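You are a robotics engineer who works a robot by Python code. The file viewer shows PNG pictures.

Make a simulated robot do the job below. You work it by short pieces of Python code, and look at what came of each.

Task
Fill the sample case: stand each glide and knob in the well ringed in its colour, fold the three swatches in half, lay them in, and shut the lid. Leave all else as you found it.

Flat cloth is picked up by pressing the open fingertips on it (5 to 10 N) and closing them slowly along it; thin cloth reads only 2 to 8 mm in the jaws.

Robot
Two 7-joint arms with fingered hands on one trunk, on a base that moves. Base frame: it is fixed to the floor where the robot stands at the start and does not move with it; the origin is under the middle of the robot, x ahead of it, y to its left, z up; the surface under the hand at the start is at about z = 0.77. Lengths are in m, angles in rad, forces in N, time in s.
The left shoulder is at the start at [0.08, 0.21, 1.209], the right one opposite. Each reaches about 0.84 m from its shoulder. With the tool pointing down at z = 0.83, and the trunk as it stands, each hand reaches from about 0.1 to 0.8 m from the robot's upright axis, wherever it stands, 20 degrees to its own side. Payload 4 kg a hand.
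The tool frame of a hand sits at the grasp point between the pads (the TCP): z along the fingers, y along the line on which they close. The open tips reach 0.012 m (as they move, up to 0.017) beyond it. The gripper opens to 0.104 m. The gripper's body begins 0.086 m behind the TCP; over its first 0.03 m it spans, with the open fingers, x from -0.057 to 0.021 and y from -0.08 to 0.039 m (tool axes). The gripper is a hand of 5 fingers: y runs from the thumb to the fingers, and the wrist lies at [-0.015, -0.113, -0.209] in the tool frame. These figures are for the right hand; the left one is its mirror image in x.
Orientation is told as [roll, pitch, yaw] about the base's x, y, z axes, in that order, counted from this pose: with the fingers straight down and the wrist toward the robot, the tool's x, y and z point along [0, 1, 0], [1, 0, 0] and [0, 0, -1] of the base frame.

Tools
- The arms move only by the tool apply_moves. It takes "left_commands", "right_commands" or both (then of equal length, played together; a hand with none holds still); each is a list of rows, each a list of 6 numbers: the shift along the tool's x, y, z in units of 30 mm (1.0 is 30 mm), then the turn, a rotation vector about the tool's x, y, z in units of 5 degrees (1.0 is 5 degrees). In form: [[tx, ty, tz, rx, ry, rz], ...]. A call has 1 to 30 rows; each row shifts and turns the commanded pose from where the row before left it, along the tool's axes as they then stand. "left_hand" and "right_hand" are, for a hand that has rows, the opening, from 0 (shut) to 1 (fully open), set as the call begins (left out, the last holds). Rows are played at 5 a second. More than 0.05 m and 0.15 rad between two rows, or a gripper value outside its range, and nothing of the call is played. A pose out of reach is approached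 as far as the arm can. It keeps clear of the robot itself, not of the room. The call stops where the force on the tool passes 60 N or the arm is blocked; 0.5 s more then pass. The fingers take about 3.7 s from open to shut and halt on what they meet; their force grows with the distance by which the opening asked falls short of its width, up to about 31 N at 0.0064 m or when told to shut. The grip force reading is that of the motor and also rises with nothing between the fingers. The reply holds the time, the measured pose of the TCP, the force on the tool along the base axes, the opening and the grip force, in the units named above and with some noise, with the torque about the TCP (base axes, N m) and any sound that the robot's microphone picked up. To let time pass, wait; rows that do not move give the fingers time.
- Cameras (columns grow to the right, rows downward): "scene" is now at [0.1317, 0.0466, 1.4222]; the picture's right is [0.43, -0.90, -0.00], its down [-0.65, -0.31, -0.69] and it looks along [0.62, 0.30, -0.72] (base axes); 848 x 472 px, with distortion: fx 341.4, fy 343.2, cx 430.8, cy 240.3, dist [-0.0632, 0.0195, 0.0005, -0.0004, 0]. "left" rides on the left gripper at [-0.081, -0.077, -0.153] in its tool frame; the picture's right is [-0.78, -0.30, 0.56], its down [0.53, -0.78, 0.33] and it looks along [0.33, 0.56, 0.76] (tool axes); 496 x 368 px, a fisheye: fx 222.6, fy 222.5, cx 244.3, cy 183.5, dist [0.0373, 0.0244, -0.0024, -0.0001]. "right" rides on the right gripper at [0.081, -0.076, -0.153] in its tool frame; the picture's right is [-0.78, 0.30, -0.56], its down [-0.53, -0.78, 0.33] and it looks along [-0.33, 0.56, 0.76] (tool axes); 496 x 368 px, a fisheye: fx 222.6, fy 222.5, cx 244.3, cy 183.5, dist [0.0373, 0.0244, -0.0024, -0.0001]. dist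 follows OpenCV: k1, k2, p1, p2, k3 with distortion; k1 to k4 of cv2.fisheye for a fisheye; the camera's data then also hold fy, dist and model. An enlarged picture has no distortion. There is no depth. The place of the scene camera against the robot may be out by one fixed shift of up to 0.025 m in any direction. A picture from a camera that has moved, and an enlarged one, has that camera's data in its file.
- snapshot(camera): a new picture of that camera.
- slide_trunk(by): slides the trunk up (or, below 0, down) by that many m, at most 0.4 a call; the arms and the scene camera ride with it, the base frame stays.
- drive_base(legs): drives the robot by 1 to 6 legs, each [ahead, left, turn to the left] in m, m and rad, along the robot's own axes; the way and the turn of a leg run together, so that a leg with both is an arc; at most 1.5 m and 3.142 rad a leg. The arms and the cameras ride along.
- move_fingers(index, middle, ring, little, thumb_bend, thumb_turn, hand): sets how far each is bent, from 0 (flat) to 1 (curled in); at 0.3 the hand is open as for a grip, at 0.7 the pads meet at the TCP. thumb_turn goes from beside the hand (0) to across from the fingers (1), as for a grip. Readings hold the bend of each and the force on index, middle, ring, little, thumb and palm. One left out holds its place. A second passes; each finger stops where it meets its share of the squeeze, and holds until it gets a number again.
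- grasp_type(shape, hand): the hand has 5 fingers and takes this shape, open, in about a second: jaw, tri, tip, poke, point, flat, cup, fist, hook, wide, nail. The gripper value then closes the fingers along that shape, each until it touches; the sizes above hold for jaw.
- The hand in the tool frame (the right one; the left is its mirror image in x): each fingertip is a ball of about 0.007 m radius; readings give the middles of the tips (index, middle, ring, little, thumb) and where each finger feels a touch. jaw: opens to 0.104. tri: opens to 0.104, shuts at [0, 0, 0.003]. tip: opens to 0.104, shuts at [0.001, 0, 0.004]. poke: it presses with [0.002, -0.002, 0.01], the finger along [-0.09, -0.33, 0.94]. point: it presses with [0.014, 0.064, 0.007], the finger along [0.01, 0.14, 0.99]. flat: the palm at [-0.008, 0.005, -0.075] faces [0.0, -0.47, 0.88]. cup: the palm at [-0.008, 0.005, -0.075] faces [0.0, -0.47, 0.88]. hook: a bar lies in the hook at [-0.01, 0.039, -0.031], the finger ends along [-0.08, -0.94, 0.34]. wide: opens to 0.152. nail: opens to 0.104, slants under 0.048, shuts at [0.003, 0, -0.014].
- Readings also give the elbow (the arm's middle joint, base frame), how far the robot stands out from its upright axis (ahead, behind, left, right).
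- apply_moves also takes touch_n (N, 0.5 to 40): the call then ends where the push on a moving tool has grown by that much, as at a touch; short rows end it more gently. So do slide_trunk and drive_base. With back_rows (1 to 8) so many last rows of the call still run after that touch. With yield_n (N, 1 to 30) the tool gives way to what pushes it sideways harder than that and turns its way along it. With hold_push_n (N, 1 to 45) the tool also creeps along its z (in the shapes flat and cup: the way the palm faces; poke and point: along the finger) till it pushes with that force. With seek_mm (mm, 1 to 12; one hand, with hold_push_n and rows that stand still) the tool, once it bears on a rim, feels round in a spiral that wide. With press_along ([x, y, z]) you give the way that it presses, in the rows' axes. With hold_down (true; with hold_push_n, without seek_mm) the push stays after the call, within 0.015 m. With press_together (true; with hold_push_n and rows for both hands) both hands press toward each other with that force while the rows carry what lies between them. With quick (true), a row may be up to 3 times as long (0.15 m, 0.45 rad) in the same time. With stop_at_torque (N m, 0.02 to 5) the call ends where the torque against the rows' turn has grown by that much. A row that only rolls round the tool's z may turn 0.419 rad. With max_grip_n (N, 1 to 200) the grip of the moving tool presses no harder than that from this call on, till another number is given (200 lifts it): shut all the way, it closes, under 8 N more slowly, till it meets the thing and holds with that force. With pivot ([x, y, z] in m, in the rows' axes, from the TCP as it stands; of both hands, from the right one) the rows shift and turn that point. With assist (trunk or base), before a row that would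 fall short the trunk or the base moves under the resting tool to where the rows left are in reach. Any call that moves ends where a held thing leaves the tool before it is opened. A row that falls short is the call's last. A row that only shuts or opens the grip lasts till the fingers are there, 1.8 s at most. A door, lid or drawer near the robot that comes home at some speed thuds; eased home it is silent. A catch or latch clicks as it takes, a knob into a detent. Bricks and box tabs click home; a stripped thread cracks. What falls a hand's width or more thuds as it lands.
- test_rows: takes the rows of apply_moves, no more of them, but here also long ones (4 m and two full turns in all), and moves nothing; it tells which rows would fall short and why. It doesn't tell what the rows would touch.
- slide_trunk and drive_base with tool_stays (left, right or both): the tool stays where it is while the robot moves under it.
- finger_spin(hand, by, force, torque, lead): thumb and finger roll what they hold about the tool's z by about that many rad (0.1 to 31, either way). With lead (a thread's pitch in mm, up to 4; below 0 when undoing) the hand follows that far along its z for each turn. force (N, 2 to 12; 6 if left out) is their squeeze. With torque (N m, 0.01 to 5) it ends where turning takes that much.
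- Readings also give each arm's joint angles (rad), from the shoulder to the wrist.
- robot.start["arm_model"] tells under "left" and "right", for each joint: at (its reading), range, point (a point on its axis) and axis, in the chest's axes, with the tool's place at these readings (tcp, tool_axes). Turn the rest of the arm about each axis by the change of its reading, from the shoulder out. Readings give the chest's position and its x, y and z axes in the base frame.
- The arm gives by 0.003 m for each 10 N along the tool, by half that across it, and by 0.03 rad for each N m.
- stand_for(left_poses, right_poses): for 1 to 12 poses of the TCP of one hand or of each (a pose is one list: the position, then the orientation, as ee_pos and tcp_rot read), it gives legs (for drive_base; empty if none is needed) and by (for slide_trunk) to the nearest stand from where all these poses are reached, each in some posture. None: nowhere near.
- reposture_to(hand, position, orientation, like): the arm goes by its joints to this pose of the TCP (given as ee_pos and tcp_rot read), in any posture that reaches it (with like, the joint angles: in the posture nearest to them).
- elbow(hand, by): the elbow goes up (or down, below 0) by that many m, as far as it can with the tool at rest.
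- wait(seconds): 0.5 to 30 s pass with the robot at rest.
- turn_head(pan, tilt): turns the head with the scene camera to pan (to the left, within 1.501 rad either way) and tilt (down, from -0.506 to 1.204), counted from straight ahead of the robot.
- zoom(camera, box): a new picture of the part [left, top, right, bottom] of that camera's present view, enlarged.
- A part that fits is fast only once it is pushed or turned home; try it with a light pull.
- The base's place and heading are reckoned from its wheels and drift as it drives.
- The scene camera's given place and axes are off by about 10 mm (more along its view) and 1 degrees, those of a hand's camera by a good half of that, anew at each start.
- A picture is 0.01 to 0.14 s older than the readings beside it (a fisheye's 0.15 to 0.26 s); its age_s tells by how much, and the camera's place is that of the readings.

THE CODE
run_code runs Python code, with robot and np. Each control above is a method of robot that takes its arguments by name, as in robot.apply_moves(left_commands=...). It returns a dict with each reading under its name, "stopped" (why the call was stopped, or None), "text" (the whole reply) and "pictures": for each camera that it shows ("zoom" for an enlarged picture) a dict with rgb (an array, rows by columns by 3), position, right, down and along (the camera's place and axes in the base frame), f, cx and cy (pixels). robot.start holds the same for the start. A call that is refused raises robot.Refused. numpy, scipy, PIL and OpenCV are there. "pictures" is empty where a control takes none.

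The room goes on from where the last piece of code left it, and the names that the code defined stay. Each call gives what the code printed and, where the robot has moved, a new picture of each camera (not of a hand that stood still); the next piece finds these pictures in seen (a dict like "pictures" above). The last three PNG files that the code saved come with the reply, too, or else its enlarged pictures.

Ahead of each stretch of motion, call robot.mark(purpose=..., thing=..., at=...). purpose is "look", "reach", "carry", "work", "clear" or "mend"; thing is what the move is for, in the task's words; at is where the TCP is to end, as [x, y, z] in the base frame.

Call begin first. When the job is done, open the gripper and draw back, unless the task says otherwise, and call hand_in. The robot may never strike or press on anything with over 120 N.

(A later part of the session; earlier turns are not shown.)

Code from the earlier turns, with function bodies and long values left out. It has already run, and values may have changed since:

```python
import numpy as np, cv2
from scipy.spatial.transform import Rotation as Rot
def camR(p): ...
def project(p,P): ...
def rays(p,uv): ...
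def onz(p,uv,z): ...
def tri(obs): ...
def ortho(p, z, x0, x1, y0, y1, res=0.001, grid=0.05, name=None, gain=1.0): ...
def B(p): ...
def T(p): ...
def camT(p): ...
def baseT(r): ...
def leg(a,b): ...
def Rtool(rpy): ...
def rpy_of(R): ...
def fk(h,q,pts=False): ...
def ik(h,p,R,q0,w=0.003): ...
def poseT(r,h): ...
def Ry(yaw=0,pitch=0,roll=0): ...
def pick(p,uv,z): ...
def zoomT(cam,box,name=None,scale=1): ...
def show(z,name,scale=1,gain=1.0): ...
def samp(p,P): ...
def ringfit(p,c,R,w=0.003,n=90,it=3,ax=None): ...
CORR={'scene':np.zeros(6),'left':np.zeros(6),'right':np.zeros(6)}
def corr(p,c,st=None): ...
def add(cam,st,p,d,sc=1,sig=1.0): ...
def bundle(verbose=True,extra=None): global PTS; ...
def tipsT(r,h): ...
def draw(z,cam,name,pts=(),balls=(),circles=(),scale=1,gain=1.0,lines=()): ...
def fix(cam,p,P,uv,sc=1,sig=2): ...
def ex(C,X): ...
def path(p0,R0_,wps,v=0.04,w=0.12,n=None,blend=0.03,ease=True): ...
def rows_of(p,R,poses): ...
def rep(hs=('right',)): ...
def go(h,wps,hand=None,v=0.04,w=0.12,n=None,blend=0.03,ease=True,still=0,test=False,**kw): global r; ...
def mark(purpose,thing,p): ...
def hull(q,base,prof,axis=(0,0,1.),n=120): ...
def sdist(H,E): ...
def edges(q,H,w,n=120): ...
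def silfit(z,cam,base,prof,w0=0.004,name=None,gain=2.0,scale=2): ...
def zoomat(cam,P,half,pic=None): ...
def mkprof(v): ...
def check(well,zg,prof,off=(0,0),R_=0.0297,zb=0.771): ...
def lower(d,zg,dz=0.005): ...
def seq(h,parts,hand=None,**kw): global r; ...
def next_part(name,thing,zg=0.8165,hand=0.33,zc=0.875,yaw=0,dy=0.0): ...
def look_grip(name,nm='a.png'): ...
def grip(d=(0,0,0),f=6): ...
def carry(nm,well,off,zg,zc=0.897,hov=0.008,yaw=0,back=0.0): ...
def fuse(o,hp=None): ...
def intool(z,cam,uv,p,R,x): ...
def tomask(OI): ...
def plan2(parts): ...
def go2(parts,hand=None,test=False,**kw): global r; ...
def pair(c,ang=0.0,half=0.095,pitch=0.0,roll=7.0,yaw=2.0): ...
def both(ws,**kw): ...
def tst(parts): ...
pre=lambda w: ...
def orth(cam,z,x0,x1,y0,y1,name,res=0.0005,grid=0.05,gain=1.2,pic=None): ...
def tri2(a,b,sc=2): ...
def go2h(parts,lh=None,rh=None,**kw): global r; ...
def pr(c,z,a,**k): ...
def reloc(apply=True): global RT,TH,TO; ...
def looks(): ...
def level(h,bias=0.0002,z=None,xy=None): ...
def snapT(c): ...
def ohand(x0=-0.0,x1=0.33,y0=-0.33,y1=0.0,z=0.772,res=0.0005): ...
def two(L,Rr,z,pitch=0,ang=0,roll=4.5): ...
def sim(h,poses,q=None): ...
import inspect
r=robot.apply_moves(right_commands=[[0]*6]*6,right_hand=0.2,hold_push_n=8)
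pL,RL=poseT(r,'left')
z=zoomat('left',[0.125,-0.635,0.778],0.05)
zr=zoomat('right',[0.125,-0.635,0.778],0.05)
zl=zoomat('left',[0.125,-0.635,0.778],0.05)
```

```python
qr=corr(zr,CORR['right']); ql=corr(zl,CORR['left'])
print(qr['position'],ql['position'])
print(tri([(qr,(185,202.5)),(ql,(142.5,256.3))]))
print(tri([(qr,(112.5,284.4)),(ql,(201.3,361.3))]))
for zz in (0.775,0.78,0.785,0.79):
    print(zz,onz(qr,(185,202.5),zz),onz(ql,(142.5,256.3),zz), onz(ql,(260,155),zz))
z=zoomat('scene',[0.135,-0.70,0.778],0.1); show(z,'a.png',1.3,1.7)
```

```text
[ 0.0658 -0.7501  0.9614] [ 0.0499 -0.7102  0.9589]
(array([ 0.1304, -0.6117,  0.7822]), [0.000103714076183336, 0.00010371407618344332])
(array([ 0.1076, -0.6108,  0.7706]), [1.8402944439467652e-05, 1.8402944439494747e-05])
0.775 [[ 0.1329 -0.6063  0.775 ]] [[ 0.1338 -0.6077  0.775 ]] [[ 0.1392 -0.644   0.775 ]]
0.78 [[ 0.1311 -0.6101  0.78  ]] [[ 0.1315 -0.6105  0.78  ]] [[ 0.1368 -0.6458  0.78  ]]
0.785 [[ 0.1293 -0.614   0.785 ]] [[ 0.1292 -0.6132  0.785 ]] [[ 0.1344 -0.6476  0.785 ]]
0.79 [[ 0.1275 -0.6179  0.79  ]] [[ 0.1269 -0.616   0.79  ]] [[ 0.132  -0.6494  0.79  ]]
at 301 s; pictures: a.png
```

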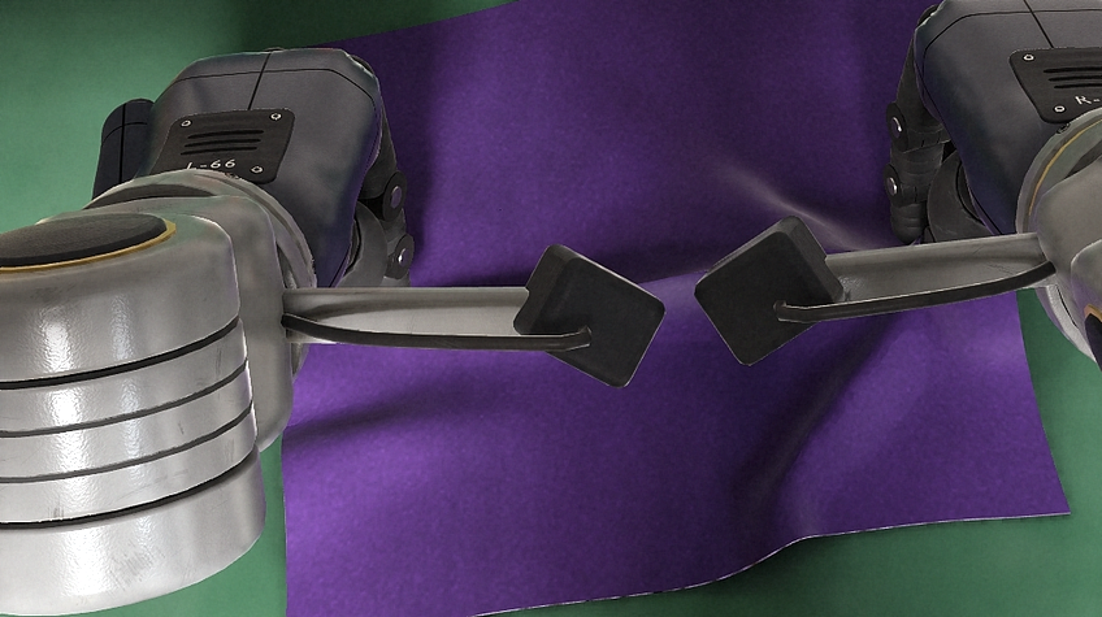

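```python
mark('mend','purple swatch',poseT(r,'left')[0])
r=robot.move_fingers(index=0.68,middle=0.68,thumb_bend=0.34,hand='left'); rep(('left','right'))
print(r['left_bend'],r['left_fingertips']); print(tipsT(r,'left'))
z=zoomat('right',[0.125,-0.635,0.79],0.06); show(z,'a.png',1.6,2.2)
```

```text
t 302.6 stopped None []
left [ 0.139  -0.6392  0.8013] [-3.7 -0.3 -4.1] F [ 0.4 -0.4 -1.8] w 0.0517 g 0.0 [0.1, 0.1, 0.1, 0.0, 0.0, 0.0] q [ 0.73  0.85 -2.1   1.79  0.06 -1.17  1.54]
right [ 0.1356 -0.8242  0.8023] [ 4.  -1.3 -2.4] F [-1.2 -1.9 -0.5] w 0.0 g 30.8 [0.0, 0.0, 0.0, 0.0, 0.1, 0.0] q [-0.56 -0.27  0.25  1.89 -0.14 -0.99  0.45]
[0.64, 0.68, 1.0, 1.0, 0.35, 1.0] [[-0.0058, 0.0127, 0.0054], [0.0115, 0.0093, 0.0043], [0.025, -0.004, -0.0665], [0.0363, -0.0048, -0.0714], [0.0072, -0.0532, 0.0018]]
[[ 0.1513 -0.6462  0.7964]
 [ 0.1491 -0.6287  0.7963]
 [ 0.1368 -0.6097  0.866 ]
 [ 0.1368 -0.598   0.8702]
 [ 0.0865 -0.6283  0.7988]]
at 303 s; pictures: scene, left, a.png
```

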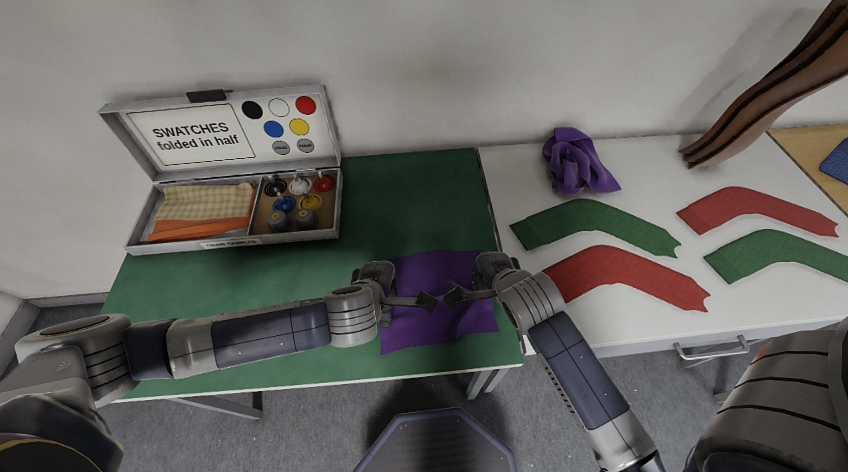

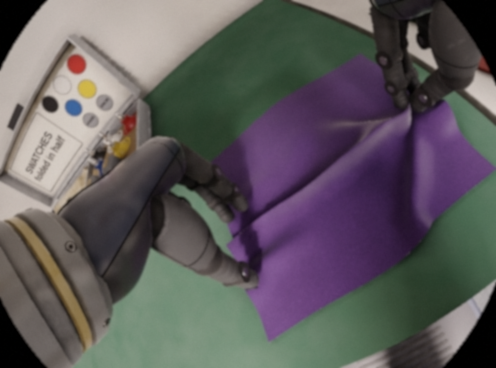

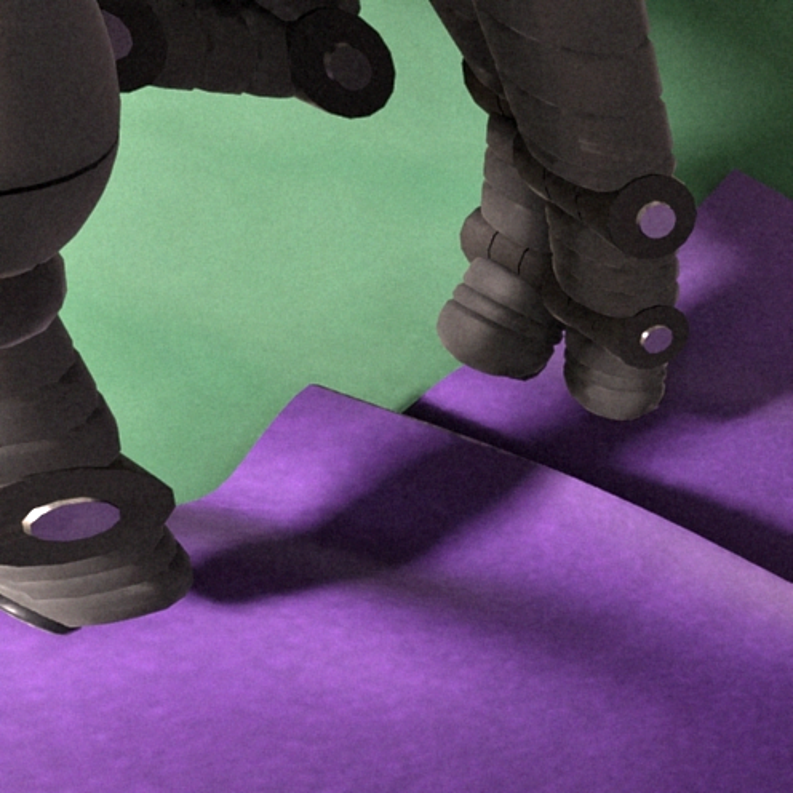

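```python
ft=np.array(r['left_fingertips']); fl=ft[:2].mean(0)
def lpose(tipT,pitch,ang,loc,roll=3.0):
    R=pair([0,0,0],ang,roll=roll,yaw=1,pitch=pitch)['left'][1]
    return (np.array(tipT)-R@loc,R)
a=lpose([0.153,-0.640,0.7795],7,-3,fl); b=lpose([0.188,-0.644,0.7795],7,-8,fl)
print(a[0],b[0],[ (a[0]+a[1]@t).round(4) for t in ft[[0,1,4]]])
mark('mend','purple swatch',b[0])
seq('left',[dict(wps=[a],n=5)])
print(tipsT(r,'left')[[0,1,4]])
seq('left',[2,dict(wps=[b],n=8)],hold_push_n=4)
print(tipsT(r,'left')[[0,1,4]])
ohand(-0.02,0.31,-0.90,-0.57,0.772)
z=zoomat('right',[0.15,-0.635,0.778],0.06); show(z,'a.png',1.6,2.2)
```

```text
[ 0.1425 -0.6419  0.7858] [ 0.1774 -0.6449  0.7858] [array([ 0.1541, -0.6488,  0.7792]), array([ 0.1519, -0.6312,  0.7798]), array([ 0.0901, -0.6311,  0.7901])]
t 304.1 stopped None []
left [ 0.143  -0.6419  0.7858] [-3.   6.8 -4. ] F [ 1.2  0.3 -0.4] w 0.0495 g 0.1 [0.0, 0.1, 0.0, 0.0, 0.0, 0.0] q [ 0.65  0.86 -2.01  1.7   0.25 -1.16  1.43]
["left joints allow a turn about the tool's z of: [1.047, -2.269]"]
[[ 0.1522 -0.6487  0.7812]
 [ 0.1524 -0.6313  0.7798]
 [ 0.0893 -0.6319  0.7899]]
t 306.5 stopped None []
left [ 0.1745 -0.6457  0.7807] [-3.2  7.2 -8.7] F [-4.2 -0.6  6.2] w 0.0445 g 0.1 [0.1, 0.0, 0.1, 0.0, 0.0, 0.1] q [ 0.6   0.9  -1.94  1.58  0.36 -1.03  1.3 ]
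["left joints allow a turn about the tool's z of: [0.698, -2.618]"]
[[ 0.1781 -0.6528  0.7784]
 [ 0.1794 -0.6373  0.7782]
 [ 0.1219 -0.6314  0.7852]]
at 306 s; pictures: scene, left, c.png, a.png
```

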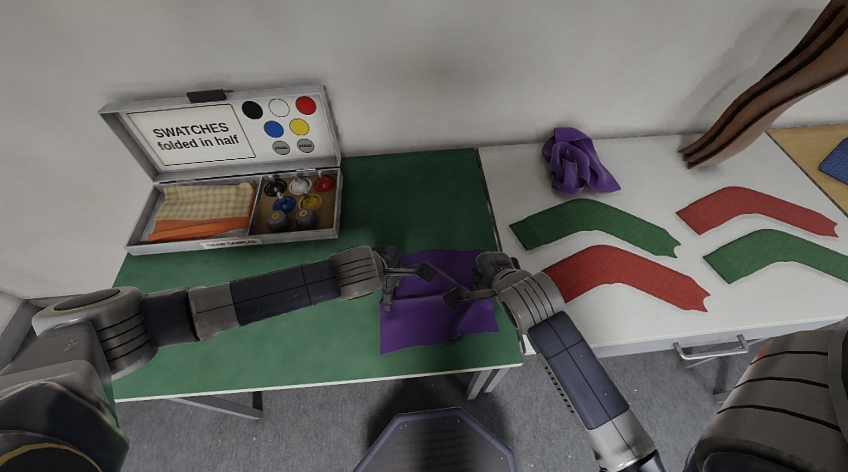

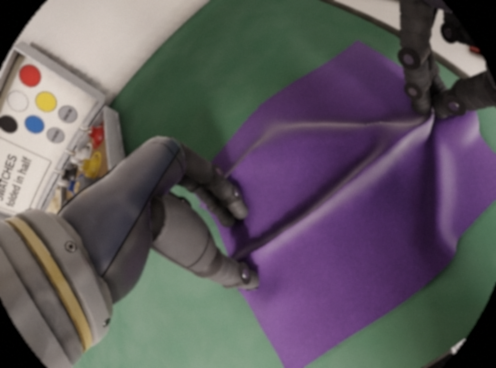

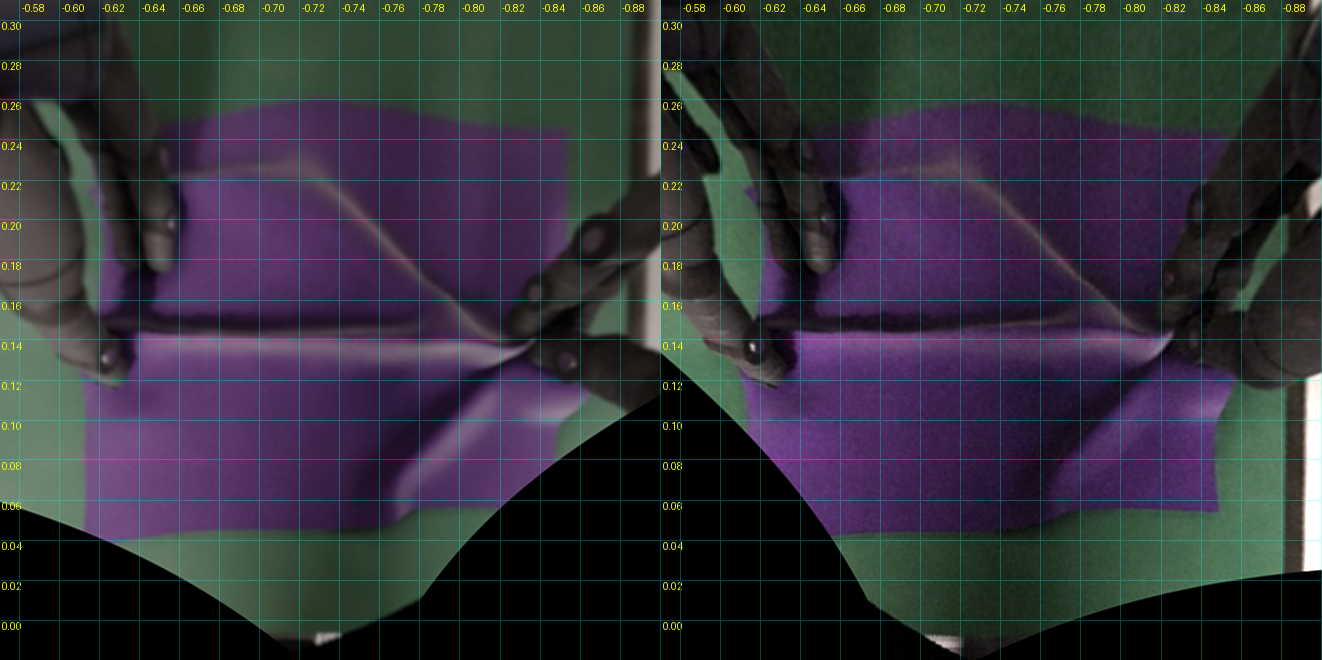

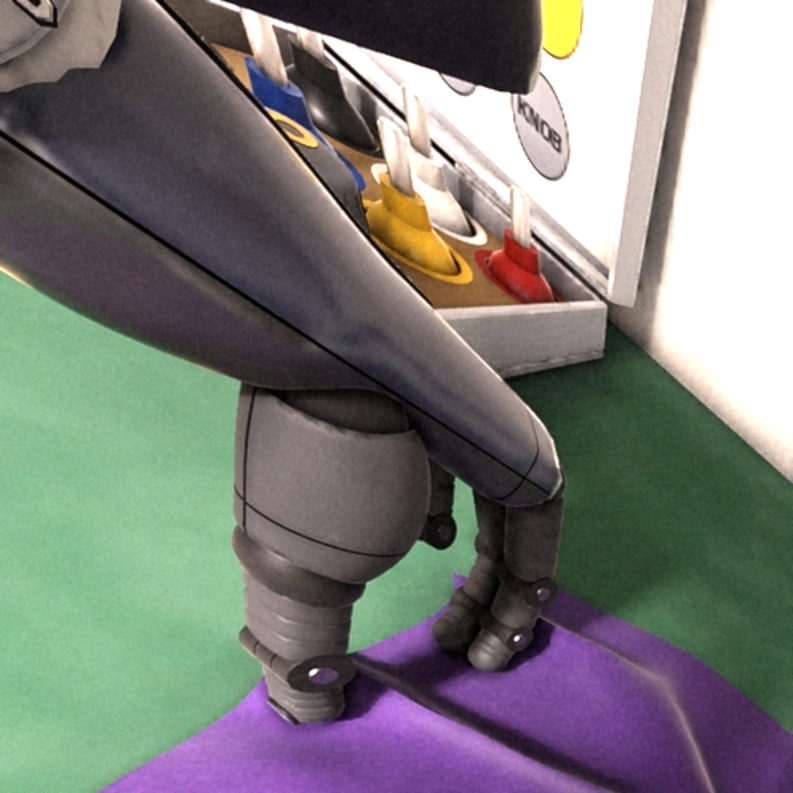

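```python
pL,RL=poseT(r,'left'); tip=tipsT(r,'left')[:2].mean(0)
Rq=Rot.from_euler('z',-8,degrees=True).as_matrix(); Rp=Rq@Rot.from_euler('y',-10.5,degrees=True).as_matrix()@Rq.T
d=np.array([0.009,-0.002,0])
p1=pL+d; p2=tip+d+Rp@(pL-tip)+[0,0,0.002]
seq('left',[dict(wps=[(p1,RL),(p2,Rp@RL)],n=8,blend=0.004),3],hold_push_n=6)
print(tipsT(r,'left')[[0,1,4]],r['left_bend'])
ohand(-0.02,0.31,-0.90,-0.57,0.772)
z=zoomat('right',[0.16,-0.635,0.778],0.05); show(z,'a.png',1.6,2.2)
```

```text
t 308.8 stopped None []
left [ 0.1843 -0.6471  0.7831] [-2.9 -2.9 -8.7] F [ 0.9 -1.   6.7] w 0.0509 g 0.0 [0.0, 0.0, 0.0, 0.1, 0.0, 0.1] q [ 0.67  0.83 -2.02  1.62  0.05 -1.    1.42]
["left joints allow a turn about the tool's z of: [6.109, -2.443]"]
[[ 0.1927 -0.6554  0.7802]
 [ 0.195  -0.6376  0.7789]
 [ 0.1309 -0.6328  0.778 ]] [0.69, 0.69, 1.0, 1.0, 0.35, 1.0]
at 309 s; pictures: scene, left, c.png, a.png
```

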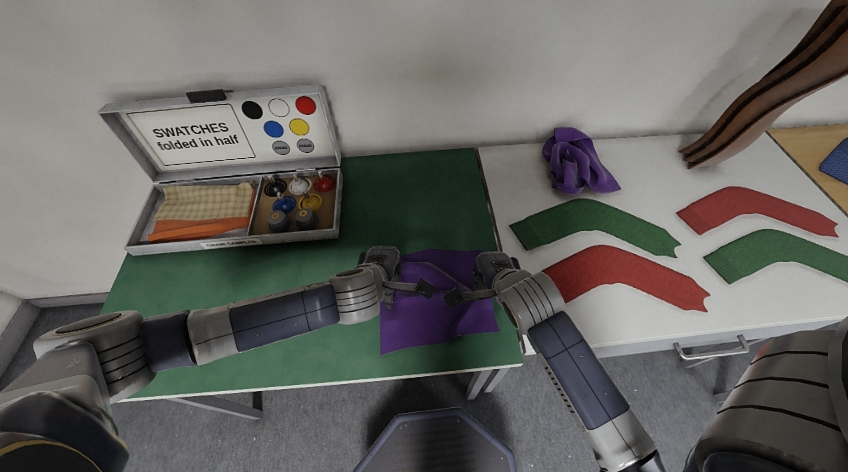

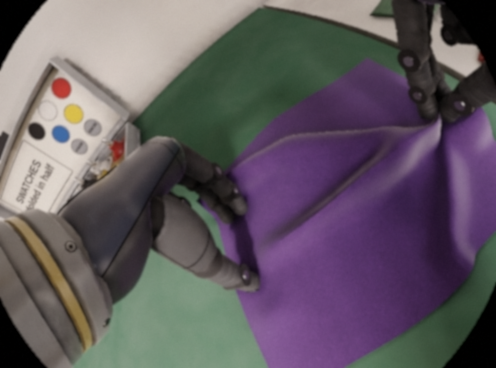

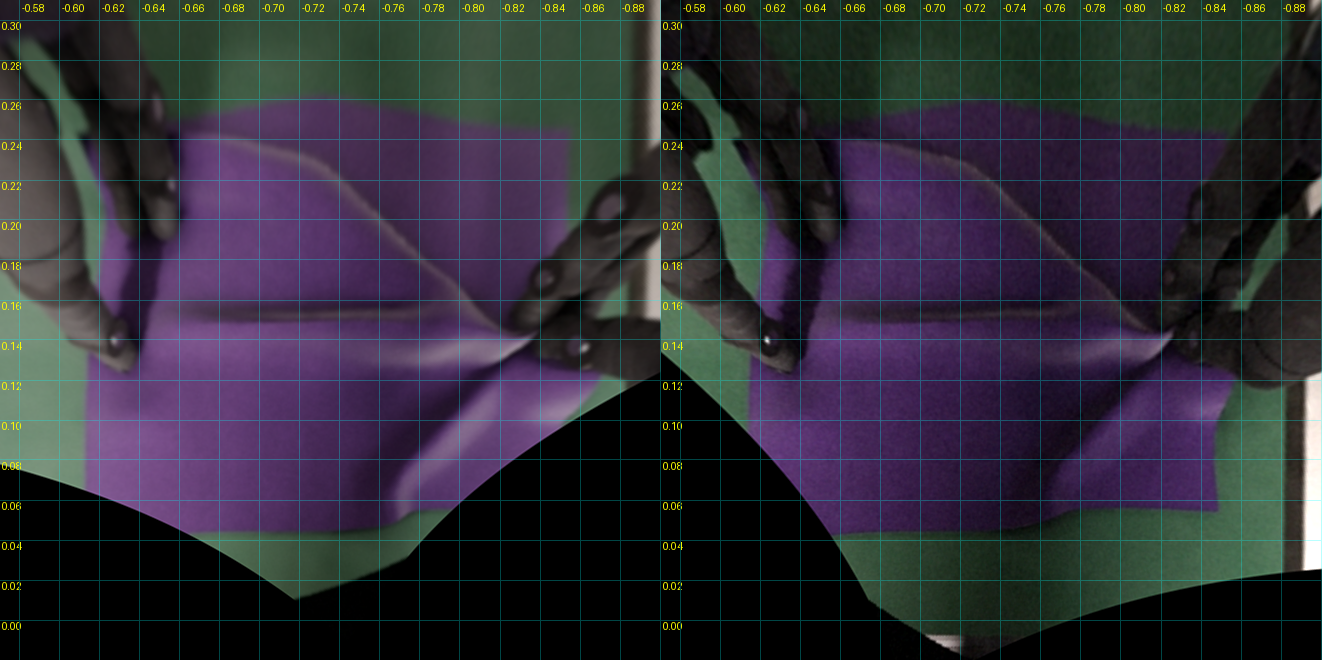

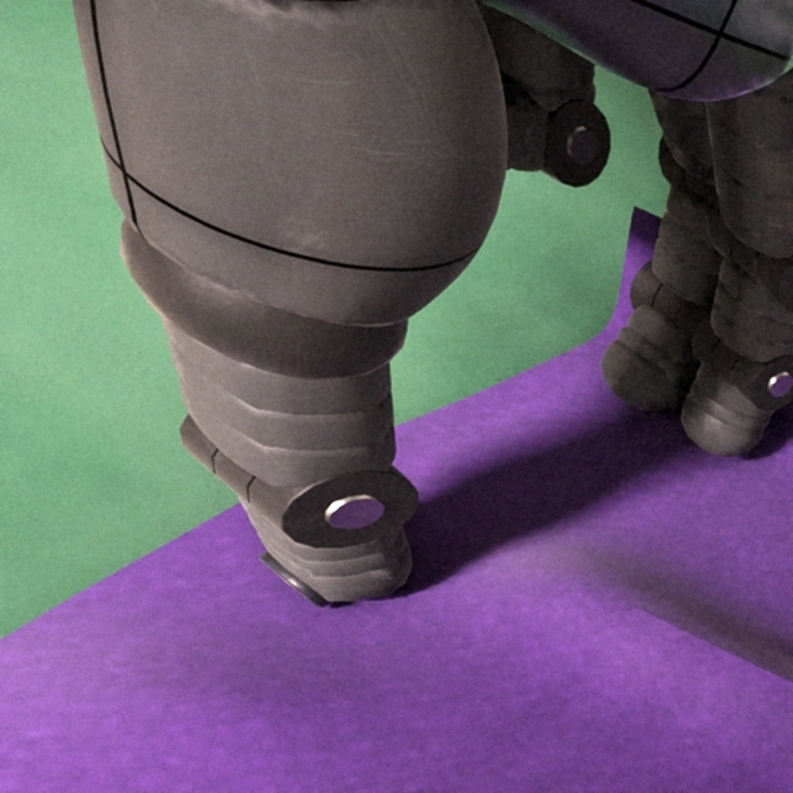

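```python
mark('work','purple swatch',poseT(r,'left')[0])
r=robot.move_fingers(thumb_bend=0.53,hand='left'); rep(('left',))
print(tipsT(r,'left')[[0,1,4]],r['left_bend'])
ohand(-0.02,0.31,-0.90,-0.57,0.772)
z=zoomat('right',[0.17,-0.635,0.778],0.05); show(z,'a.png',1.6,2.2)
```

```text
t 309.7 stopped None []
left [ 0.1819 -0.6472  0.7839] [-2.9 -2.7 -8.8] F [-4.2  2.4  7.3] w 0.0369 g 0.1 [0.1, 0.0, 0.0, 0.1, 0.1, 0.0] q [ 0.67  0.83 -2.02  1.62  0.06 -1.01  1.41]
[[ 0.1902 -0.6555  0.781 ]
 [ 0.1926 -0.6377  0.7797]
 [ 0.1424 -0.6365  0.7791]] [0.69, 0.68, 1.0, 1.0, 0.46, 1.0]
at 310 s; pictures: scene, left, c.png, a.png
```

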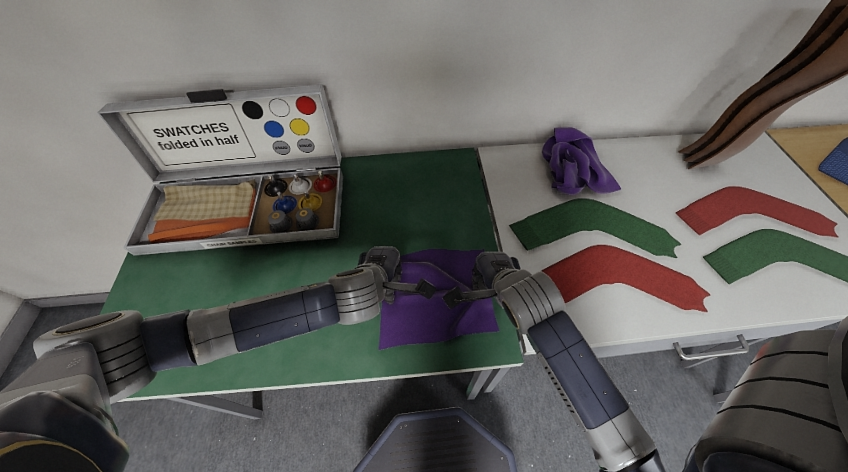

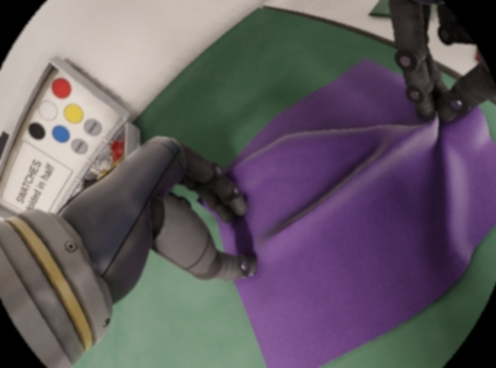

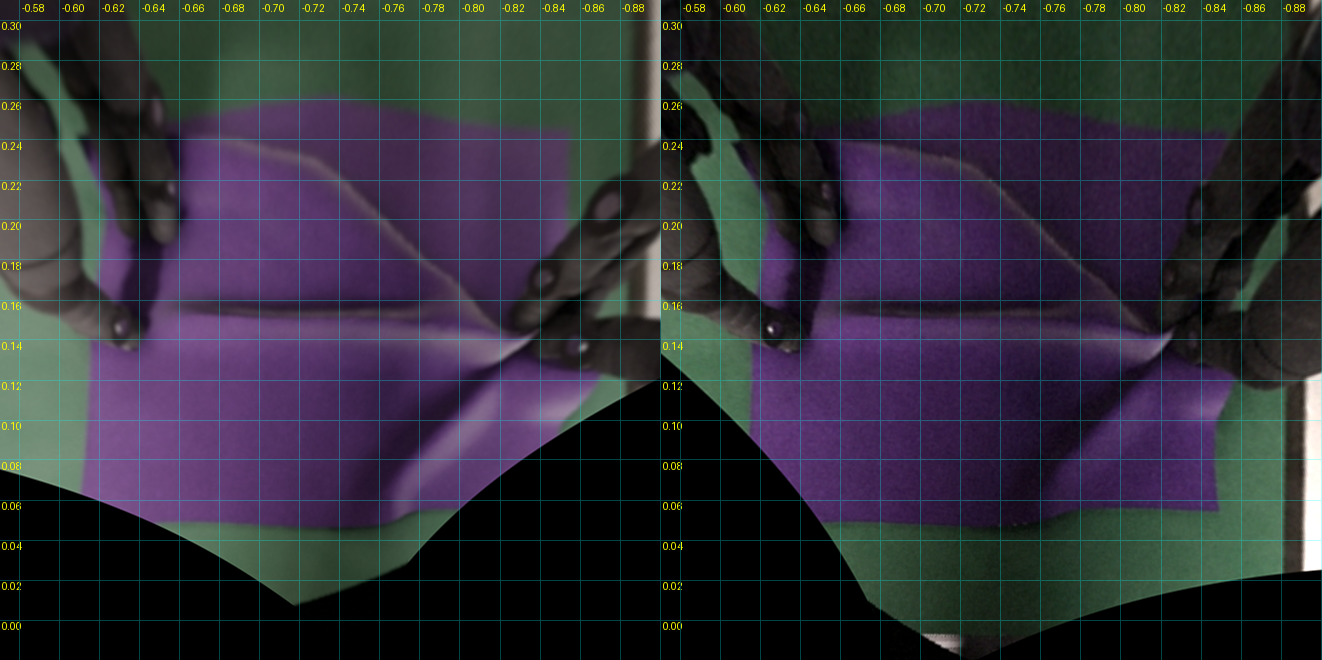

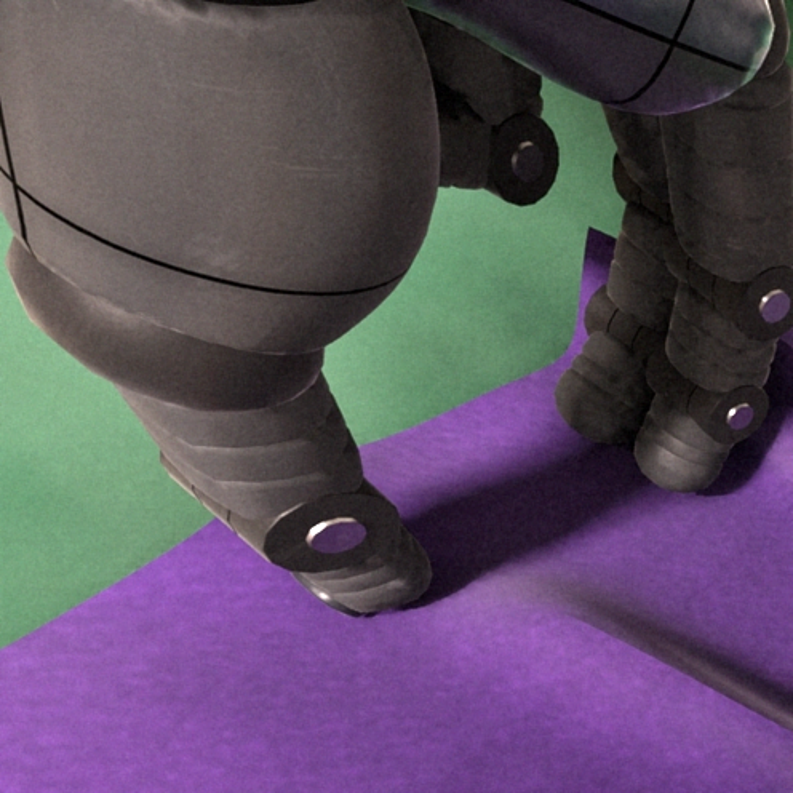

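```python
pL,RL=poseT(r,'left'); th=tipsT(r,'left')[4]
Rq=Rot.from_euler('z',-8,degrees=True).as_matrix(); Rp=Rq@Rot.from_euler('y',1.5,degrees=True).as_matrix()@Rq.T
seq('left',[dict(wps=[(th+Rp@(pL-th)+[0,0,0.0008],Rp@RL)],n=2)])
print(tipsT(r,'left')[[0,1,4]],r['left_bend'])
r=robot.move_fingers(thumb_bend=0.62,hand='left'); rep(('left',))
print(tipsT(r,'left')[[0,1,4]],r['left_bend'])
ohand(-0.02,0.31,-0.90,-0.57,0.772)
z=zoomat('right',[0.17,-0.635,0.778],0.05); show(z,'a.png',1.6,2.2)
```

```text
t 310.4 stopped None []
left [ 0.1829 -0.6474  0.7832] [-2.9 -1.4 -8.8] F [-3.9  1.9  7.4] w 0.0348 g 0.1 [0.0, 0.1, 0.0, 0.0, 0.1, 0.0] q [ 0.66  0.84 -2.    1.61  0.1  -1.01  1.39]
["left joints allow a turn about the tool's z of: [6.283, -2.443]"]
[[ 0.1912 -0.6556  0.7801]
 [ 0.1935 -0.6378  0.7787]
 [ 0.1448 -0.6367  0.7782]] [0.69, 0.69, 1.0, 1.0, 0.47, 1.0]
t 311.2 stopped None []
left [ 0.1819 -0.6475  0.784 ] [-2.9 -1.3 -8.9] F [-5.4  2.5  9.2] w 0.0261 g 0.0 [0.0, 0.1, 0.0, 0.0, 0.0, 0.0] q [ 0.66  0.84 -2.    1.62  0.11 -1.01  1.39]
[[ 0.1902 -0.6557  0.7809]
 [ 0.1925 -0.6379  0.7795]
 [ 0.152  -0.639   0.7797]] [0.69, 0.68, 1.0, 1.0, 0.57, 1.0]
at 311 s; pictures: scene, left, c.png, a.png
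```

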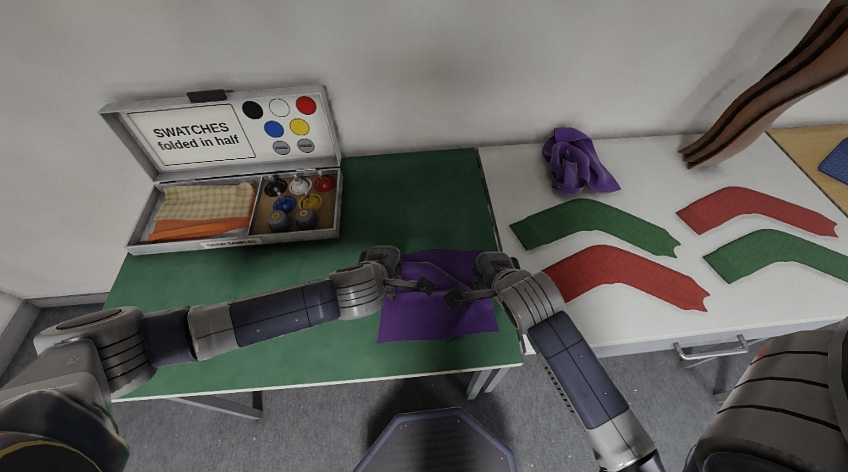

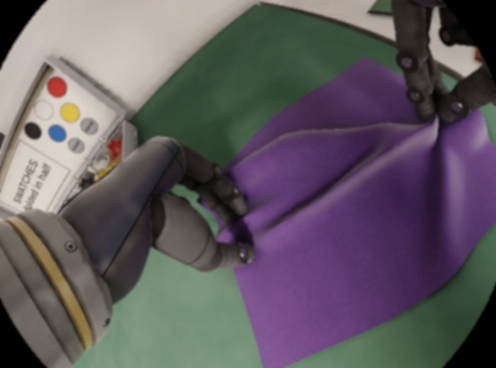

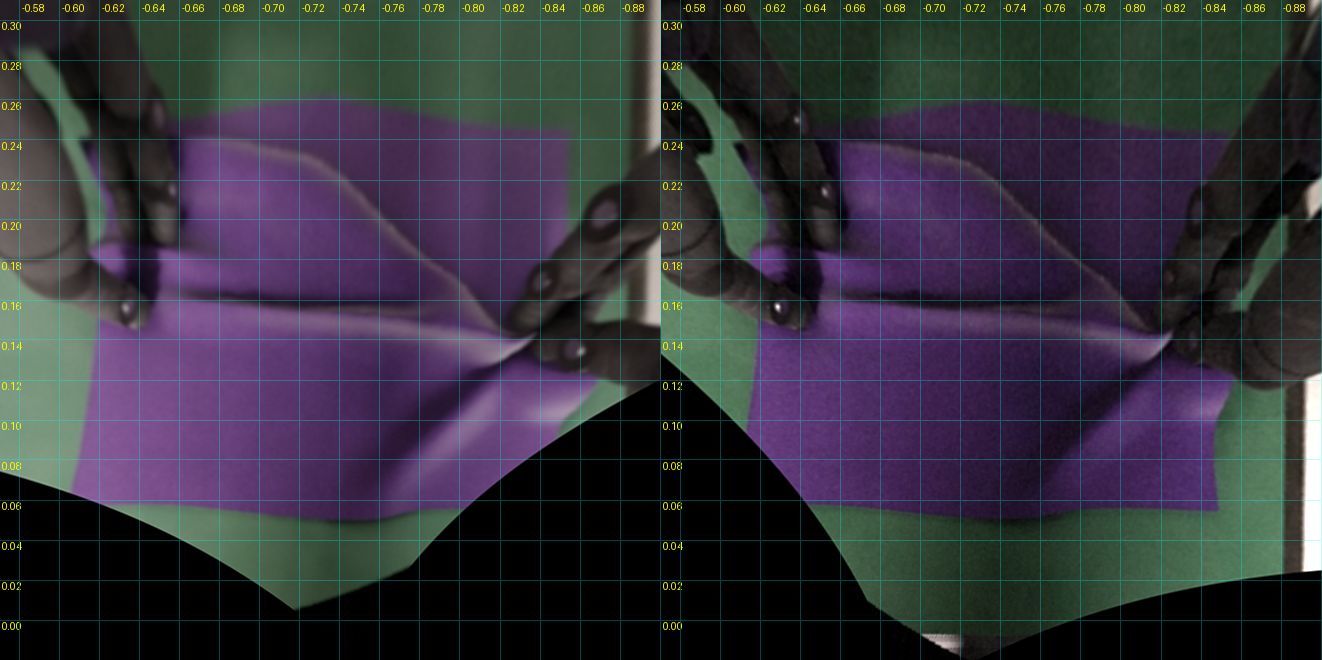

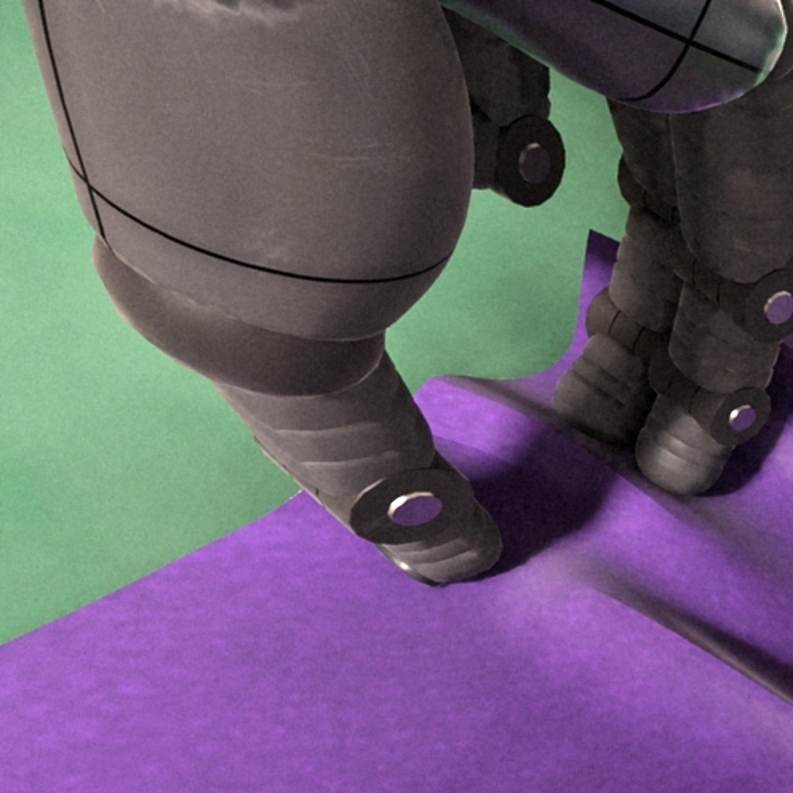

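```python
r=robot.move_fingers(thumb_bend=0.78,hand='left'); rep(('left',))
print(tipsT(r,'left')[[0,1,4]],r['left_bend'])
ohand(-0.02,0.31,-0.90,-0.57,0.772)
z=zoomat('right',[0.18,-0.635,0.778],0.045); show(z,'a.png',1.6,2.2)
z=zoomat('left',[0.18,-0.64,0.778],0.04); show(z,'b.png',1.6,1.6)
```

```text
t 312.1 stopped None []
left [ 0.1841 -0.6479  0.783 ] [-3.  -2.  -8.9] F [-1.1 -0.   5.4] w 0.002 g 0.0 [0.0, 0.0, 0.1, 0.0, 0.0, 0.0] q [ 0.66  0.83 -2.    1.61  0.08 -1.    1.4 ]
[[ 0.1961 -0.6572  0.7782]
 [ 0.1956 -0.6386  0.7785]
 [ 0.1817 -0.6497  0.7836]] [0.65, 0.68, 1.0, 1.0, 0.72, 1.0]
at 312 s; pictures: scene, left, c.png, a.png, b.png
```

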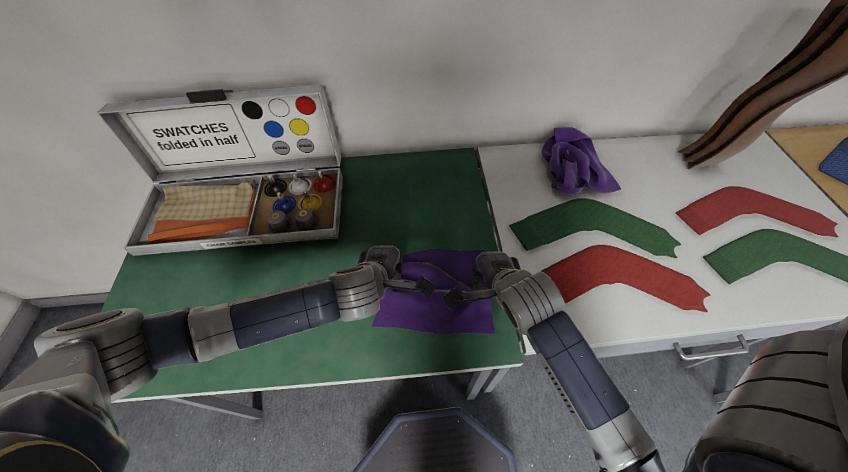

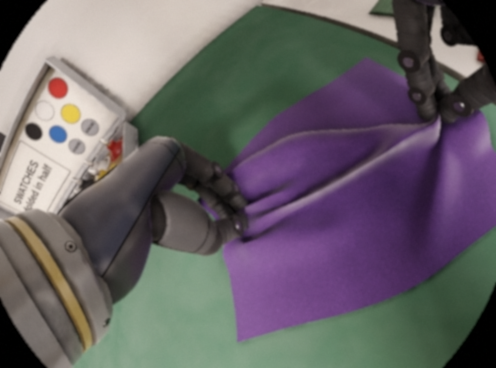

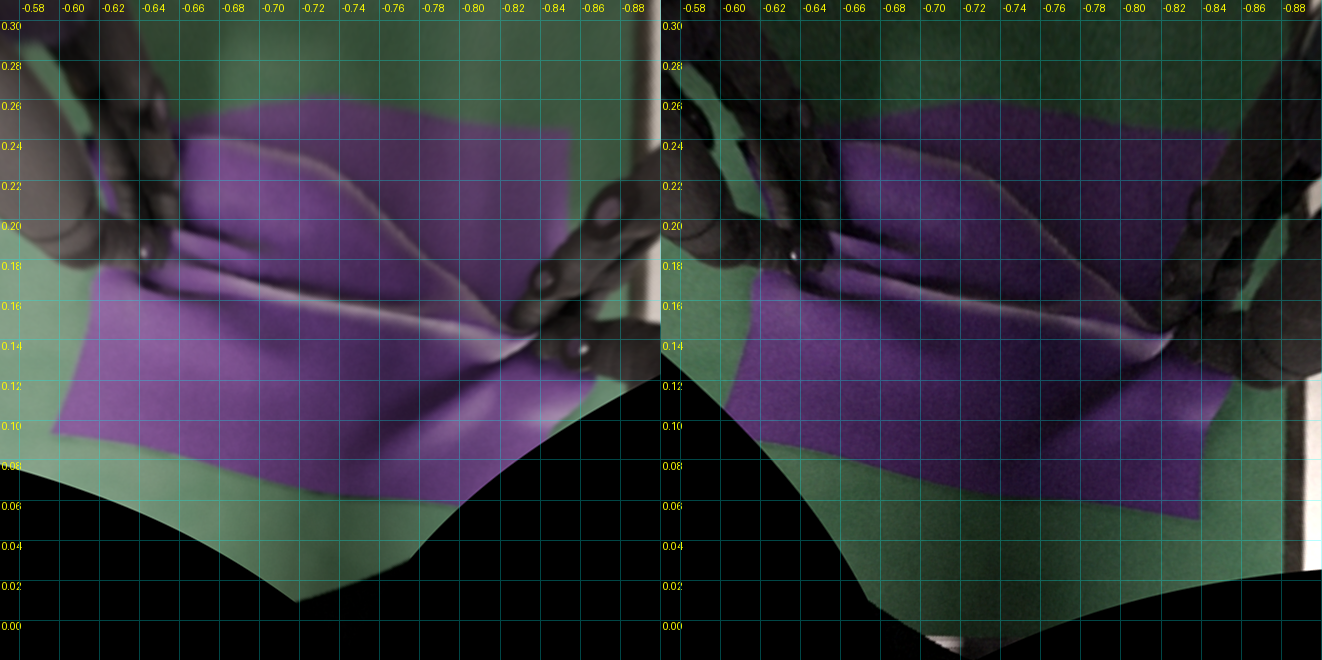

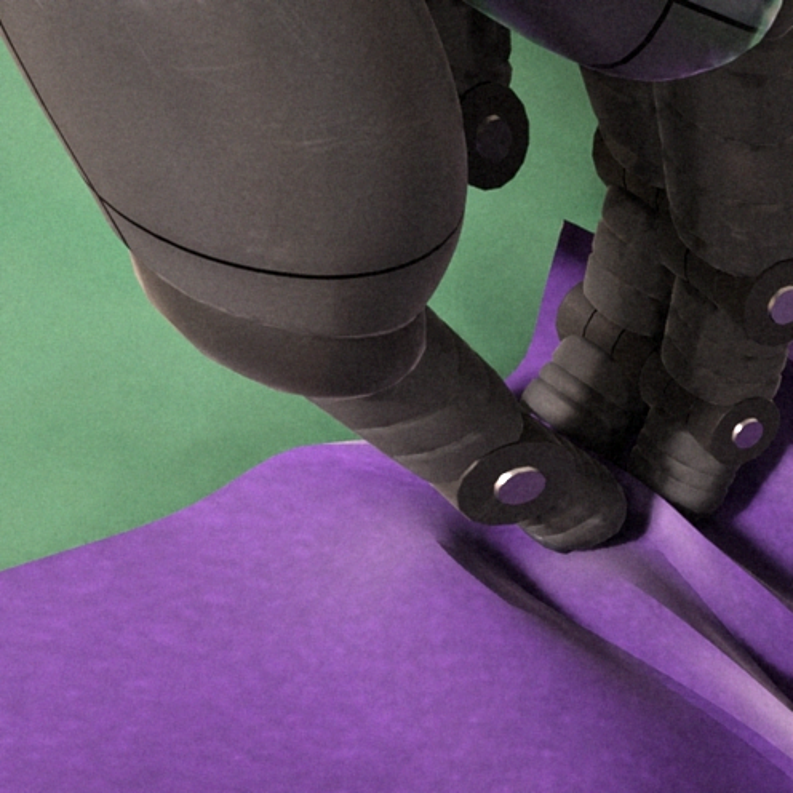

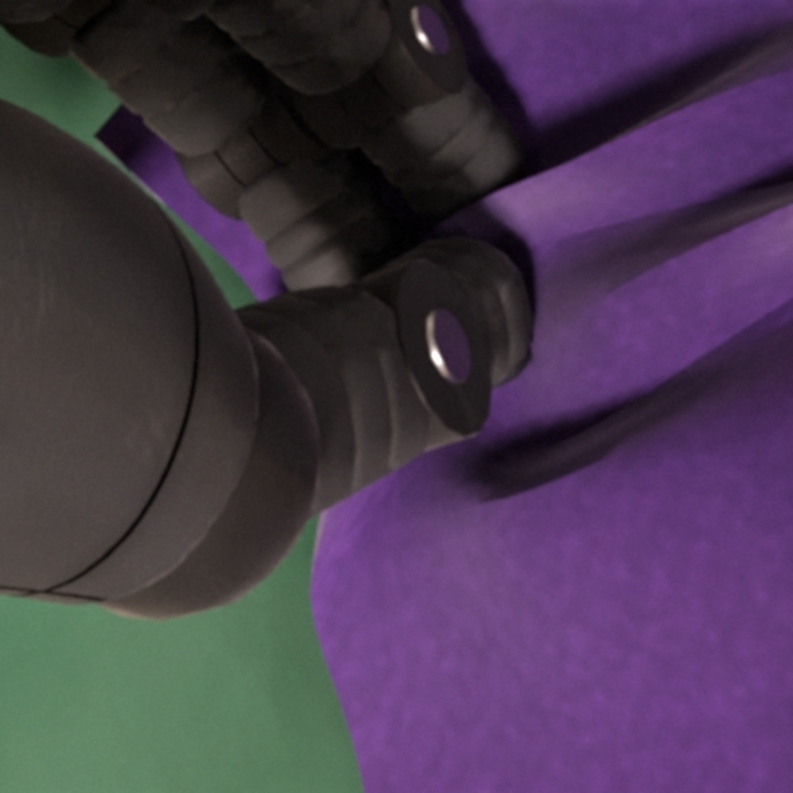

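```python
r=robot.move_fingers(index=0.8,middle=0.8,hand='left'); rep(('left',))
print(tipsT(r,'left')[[0,1,4]],r['left_bend'])
z=zoomat('right',[0.18,-0.635,0.778],0.045); show(z,'a.png',1.6,2.2)
z=zoomat('left',[0.18,-0.64,0.778],0.04); show(z,'b.png',1.6,1.6)
```

```text
t 313.4 stopped None []
left [ 0.1854 -0.6465  0.7817] [-2.9 -2.  -8.8] F [1.3 0.8 2.7] w 0.0 g 0.0 [0.1, 0.1, 0.1, 0.0, 0.1, 0.1] q [ 0.66  0.83 -2.    1.61  0.08 -1.    1.4 ]
[[ 0.1945 -0.6552  0.7783]
 [ 0.1791 -0.6354  0.7924]
 [ 0.1802 -0.6502  0.7803]] [0.69, 0.78, 1.0, 1.0, 0.72, 1.0]
at 313 s; pictures: scene, a.png, b.png
```

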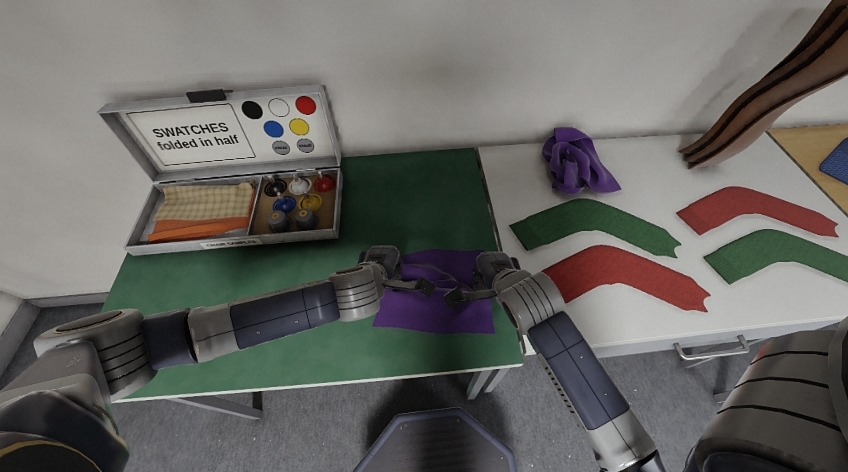

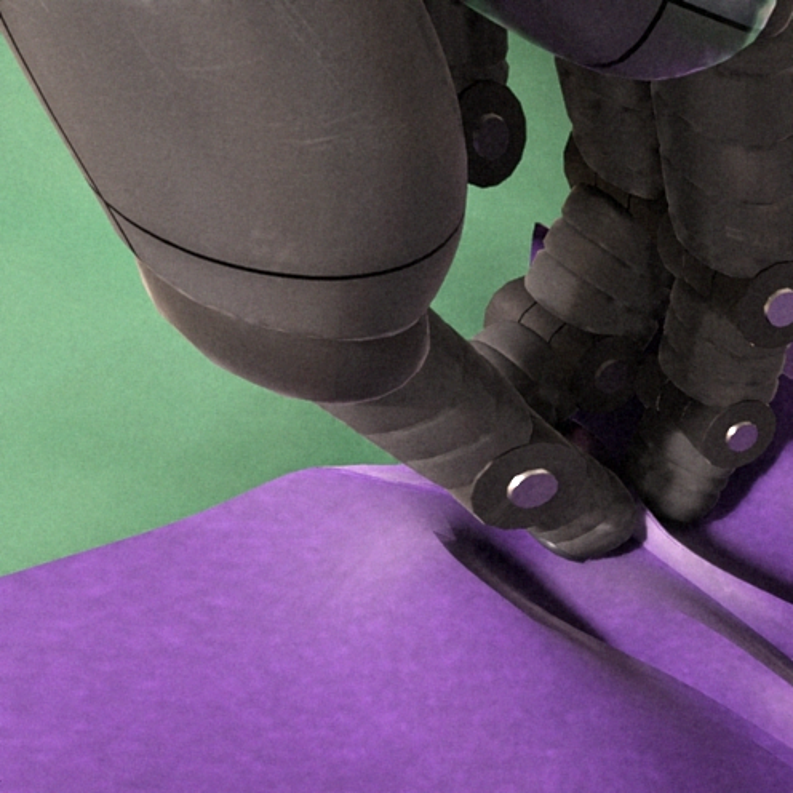

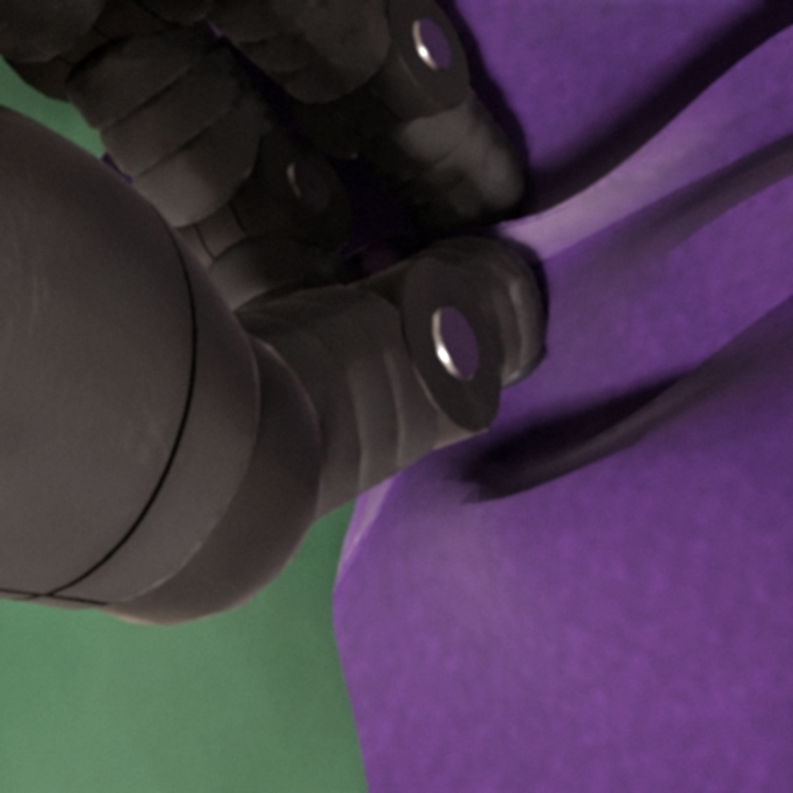

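```python
pL,RL=poseT(r,'left')
w=pr([0,0],0,-3,roll=4,pitch=-1.5)
tgt=np.array([0.170,-0.6425,0.803])
mark('carry','purple swatch',tgt)
seq('left',[dict(wps=[(pL+[0,0,0.01],RL),(tgt,pr([0,0],0,-6,roll=4,pitch=-1.5)['left'][1])],n=6,blend=0.006)])
print(tipsT(r,'left')[[0,1,4]],r['left_bend'])
ohand(-0.02,0.31,-0.90,-0.57,0.772)
z=zoomat('right',[0.17,-0.64,0.79],0.05); show(z,'a.png',1.6,2.2)
z=zoomat('left',[0.17,-0.64,0.79],0.045); show(z,'b.png',1.6,1.6)
```

```text
t 315.0 stopped None []
left [ 0.1695 -0.6424  0.8019] [-4.  -1.5 -7.3] F [1.4 0.9 0.1] w 0.0 g 0.0 [0.1, 0.1, 0.0, 0.0, 0.0, 0.0] q [ 0.73  0.84 -2.02  1.72  0.09 -1.07  1.4 ]
["left joints allow a turn about the tool's z of: [6.283, -2.269]"]
[[ 0.1784 -0.6508  0.7997]
 [ 0.1616 -0.6298  0.8159]
 [ 0.165  -0.6445  0.8004]] [0.69, 0.8, 1.0, 1.0, 0.72, 1.0]
at 316 s; pictures: scene, left, c.png, a.png, b.png
```

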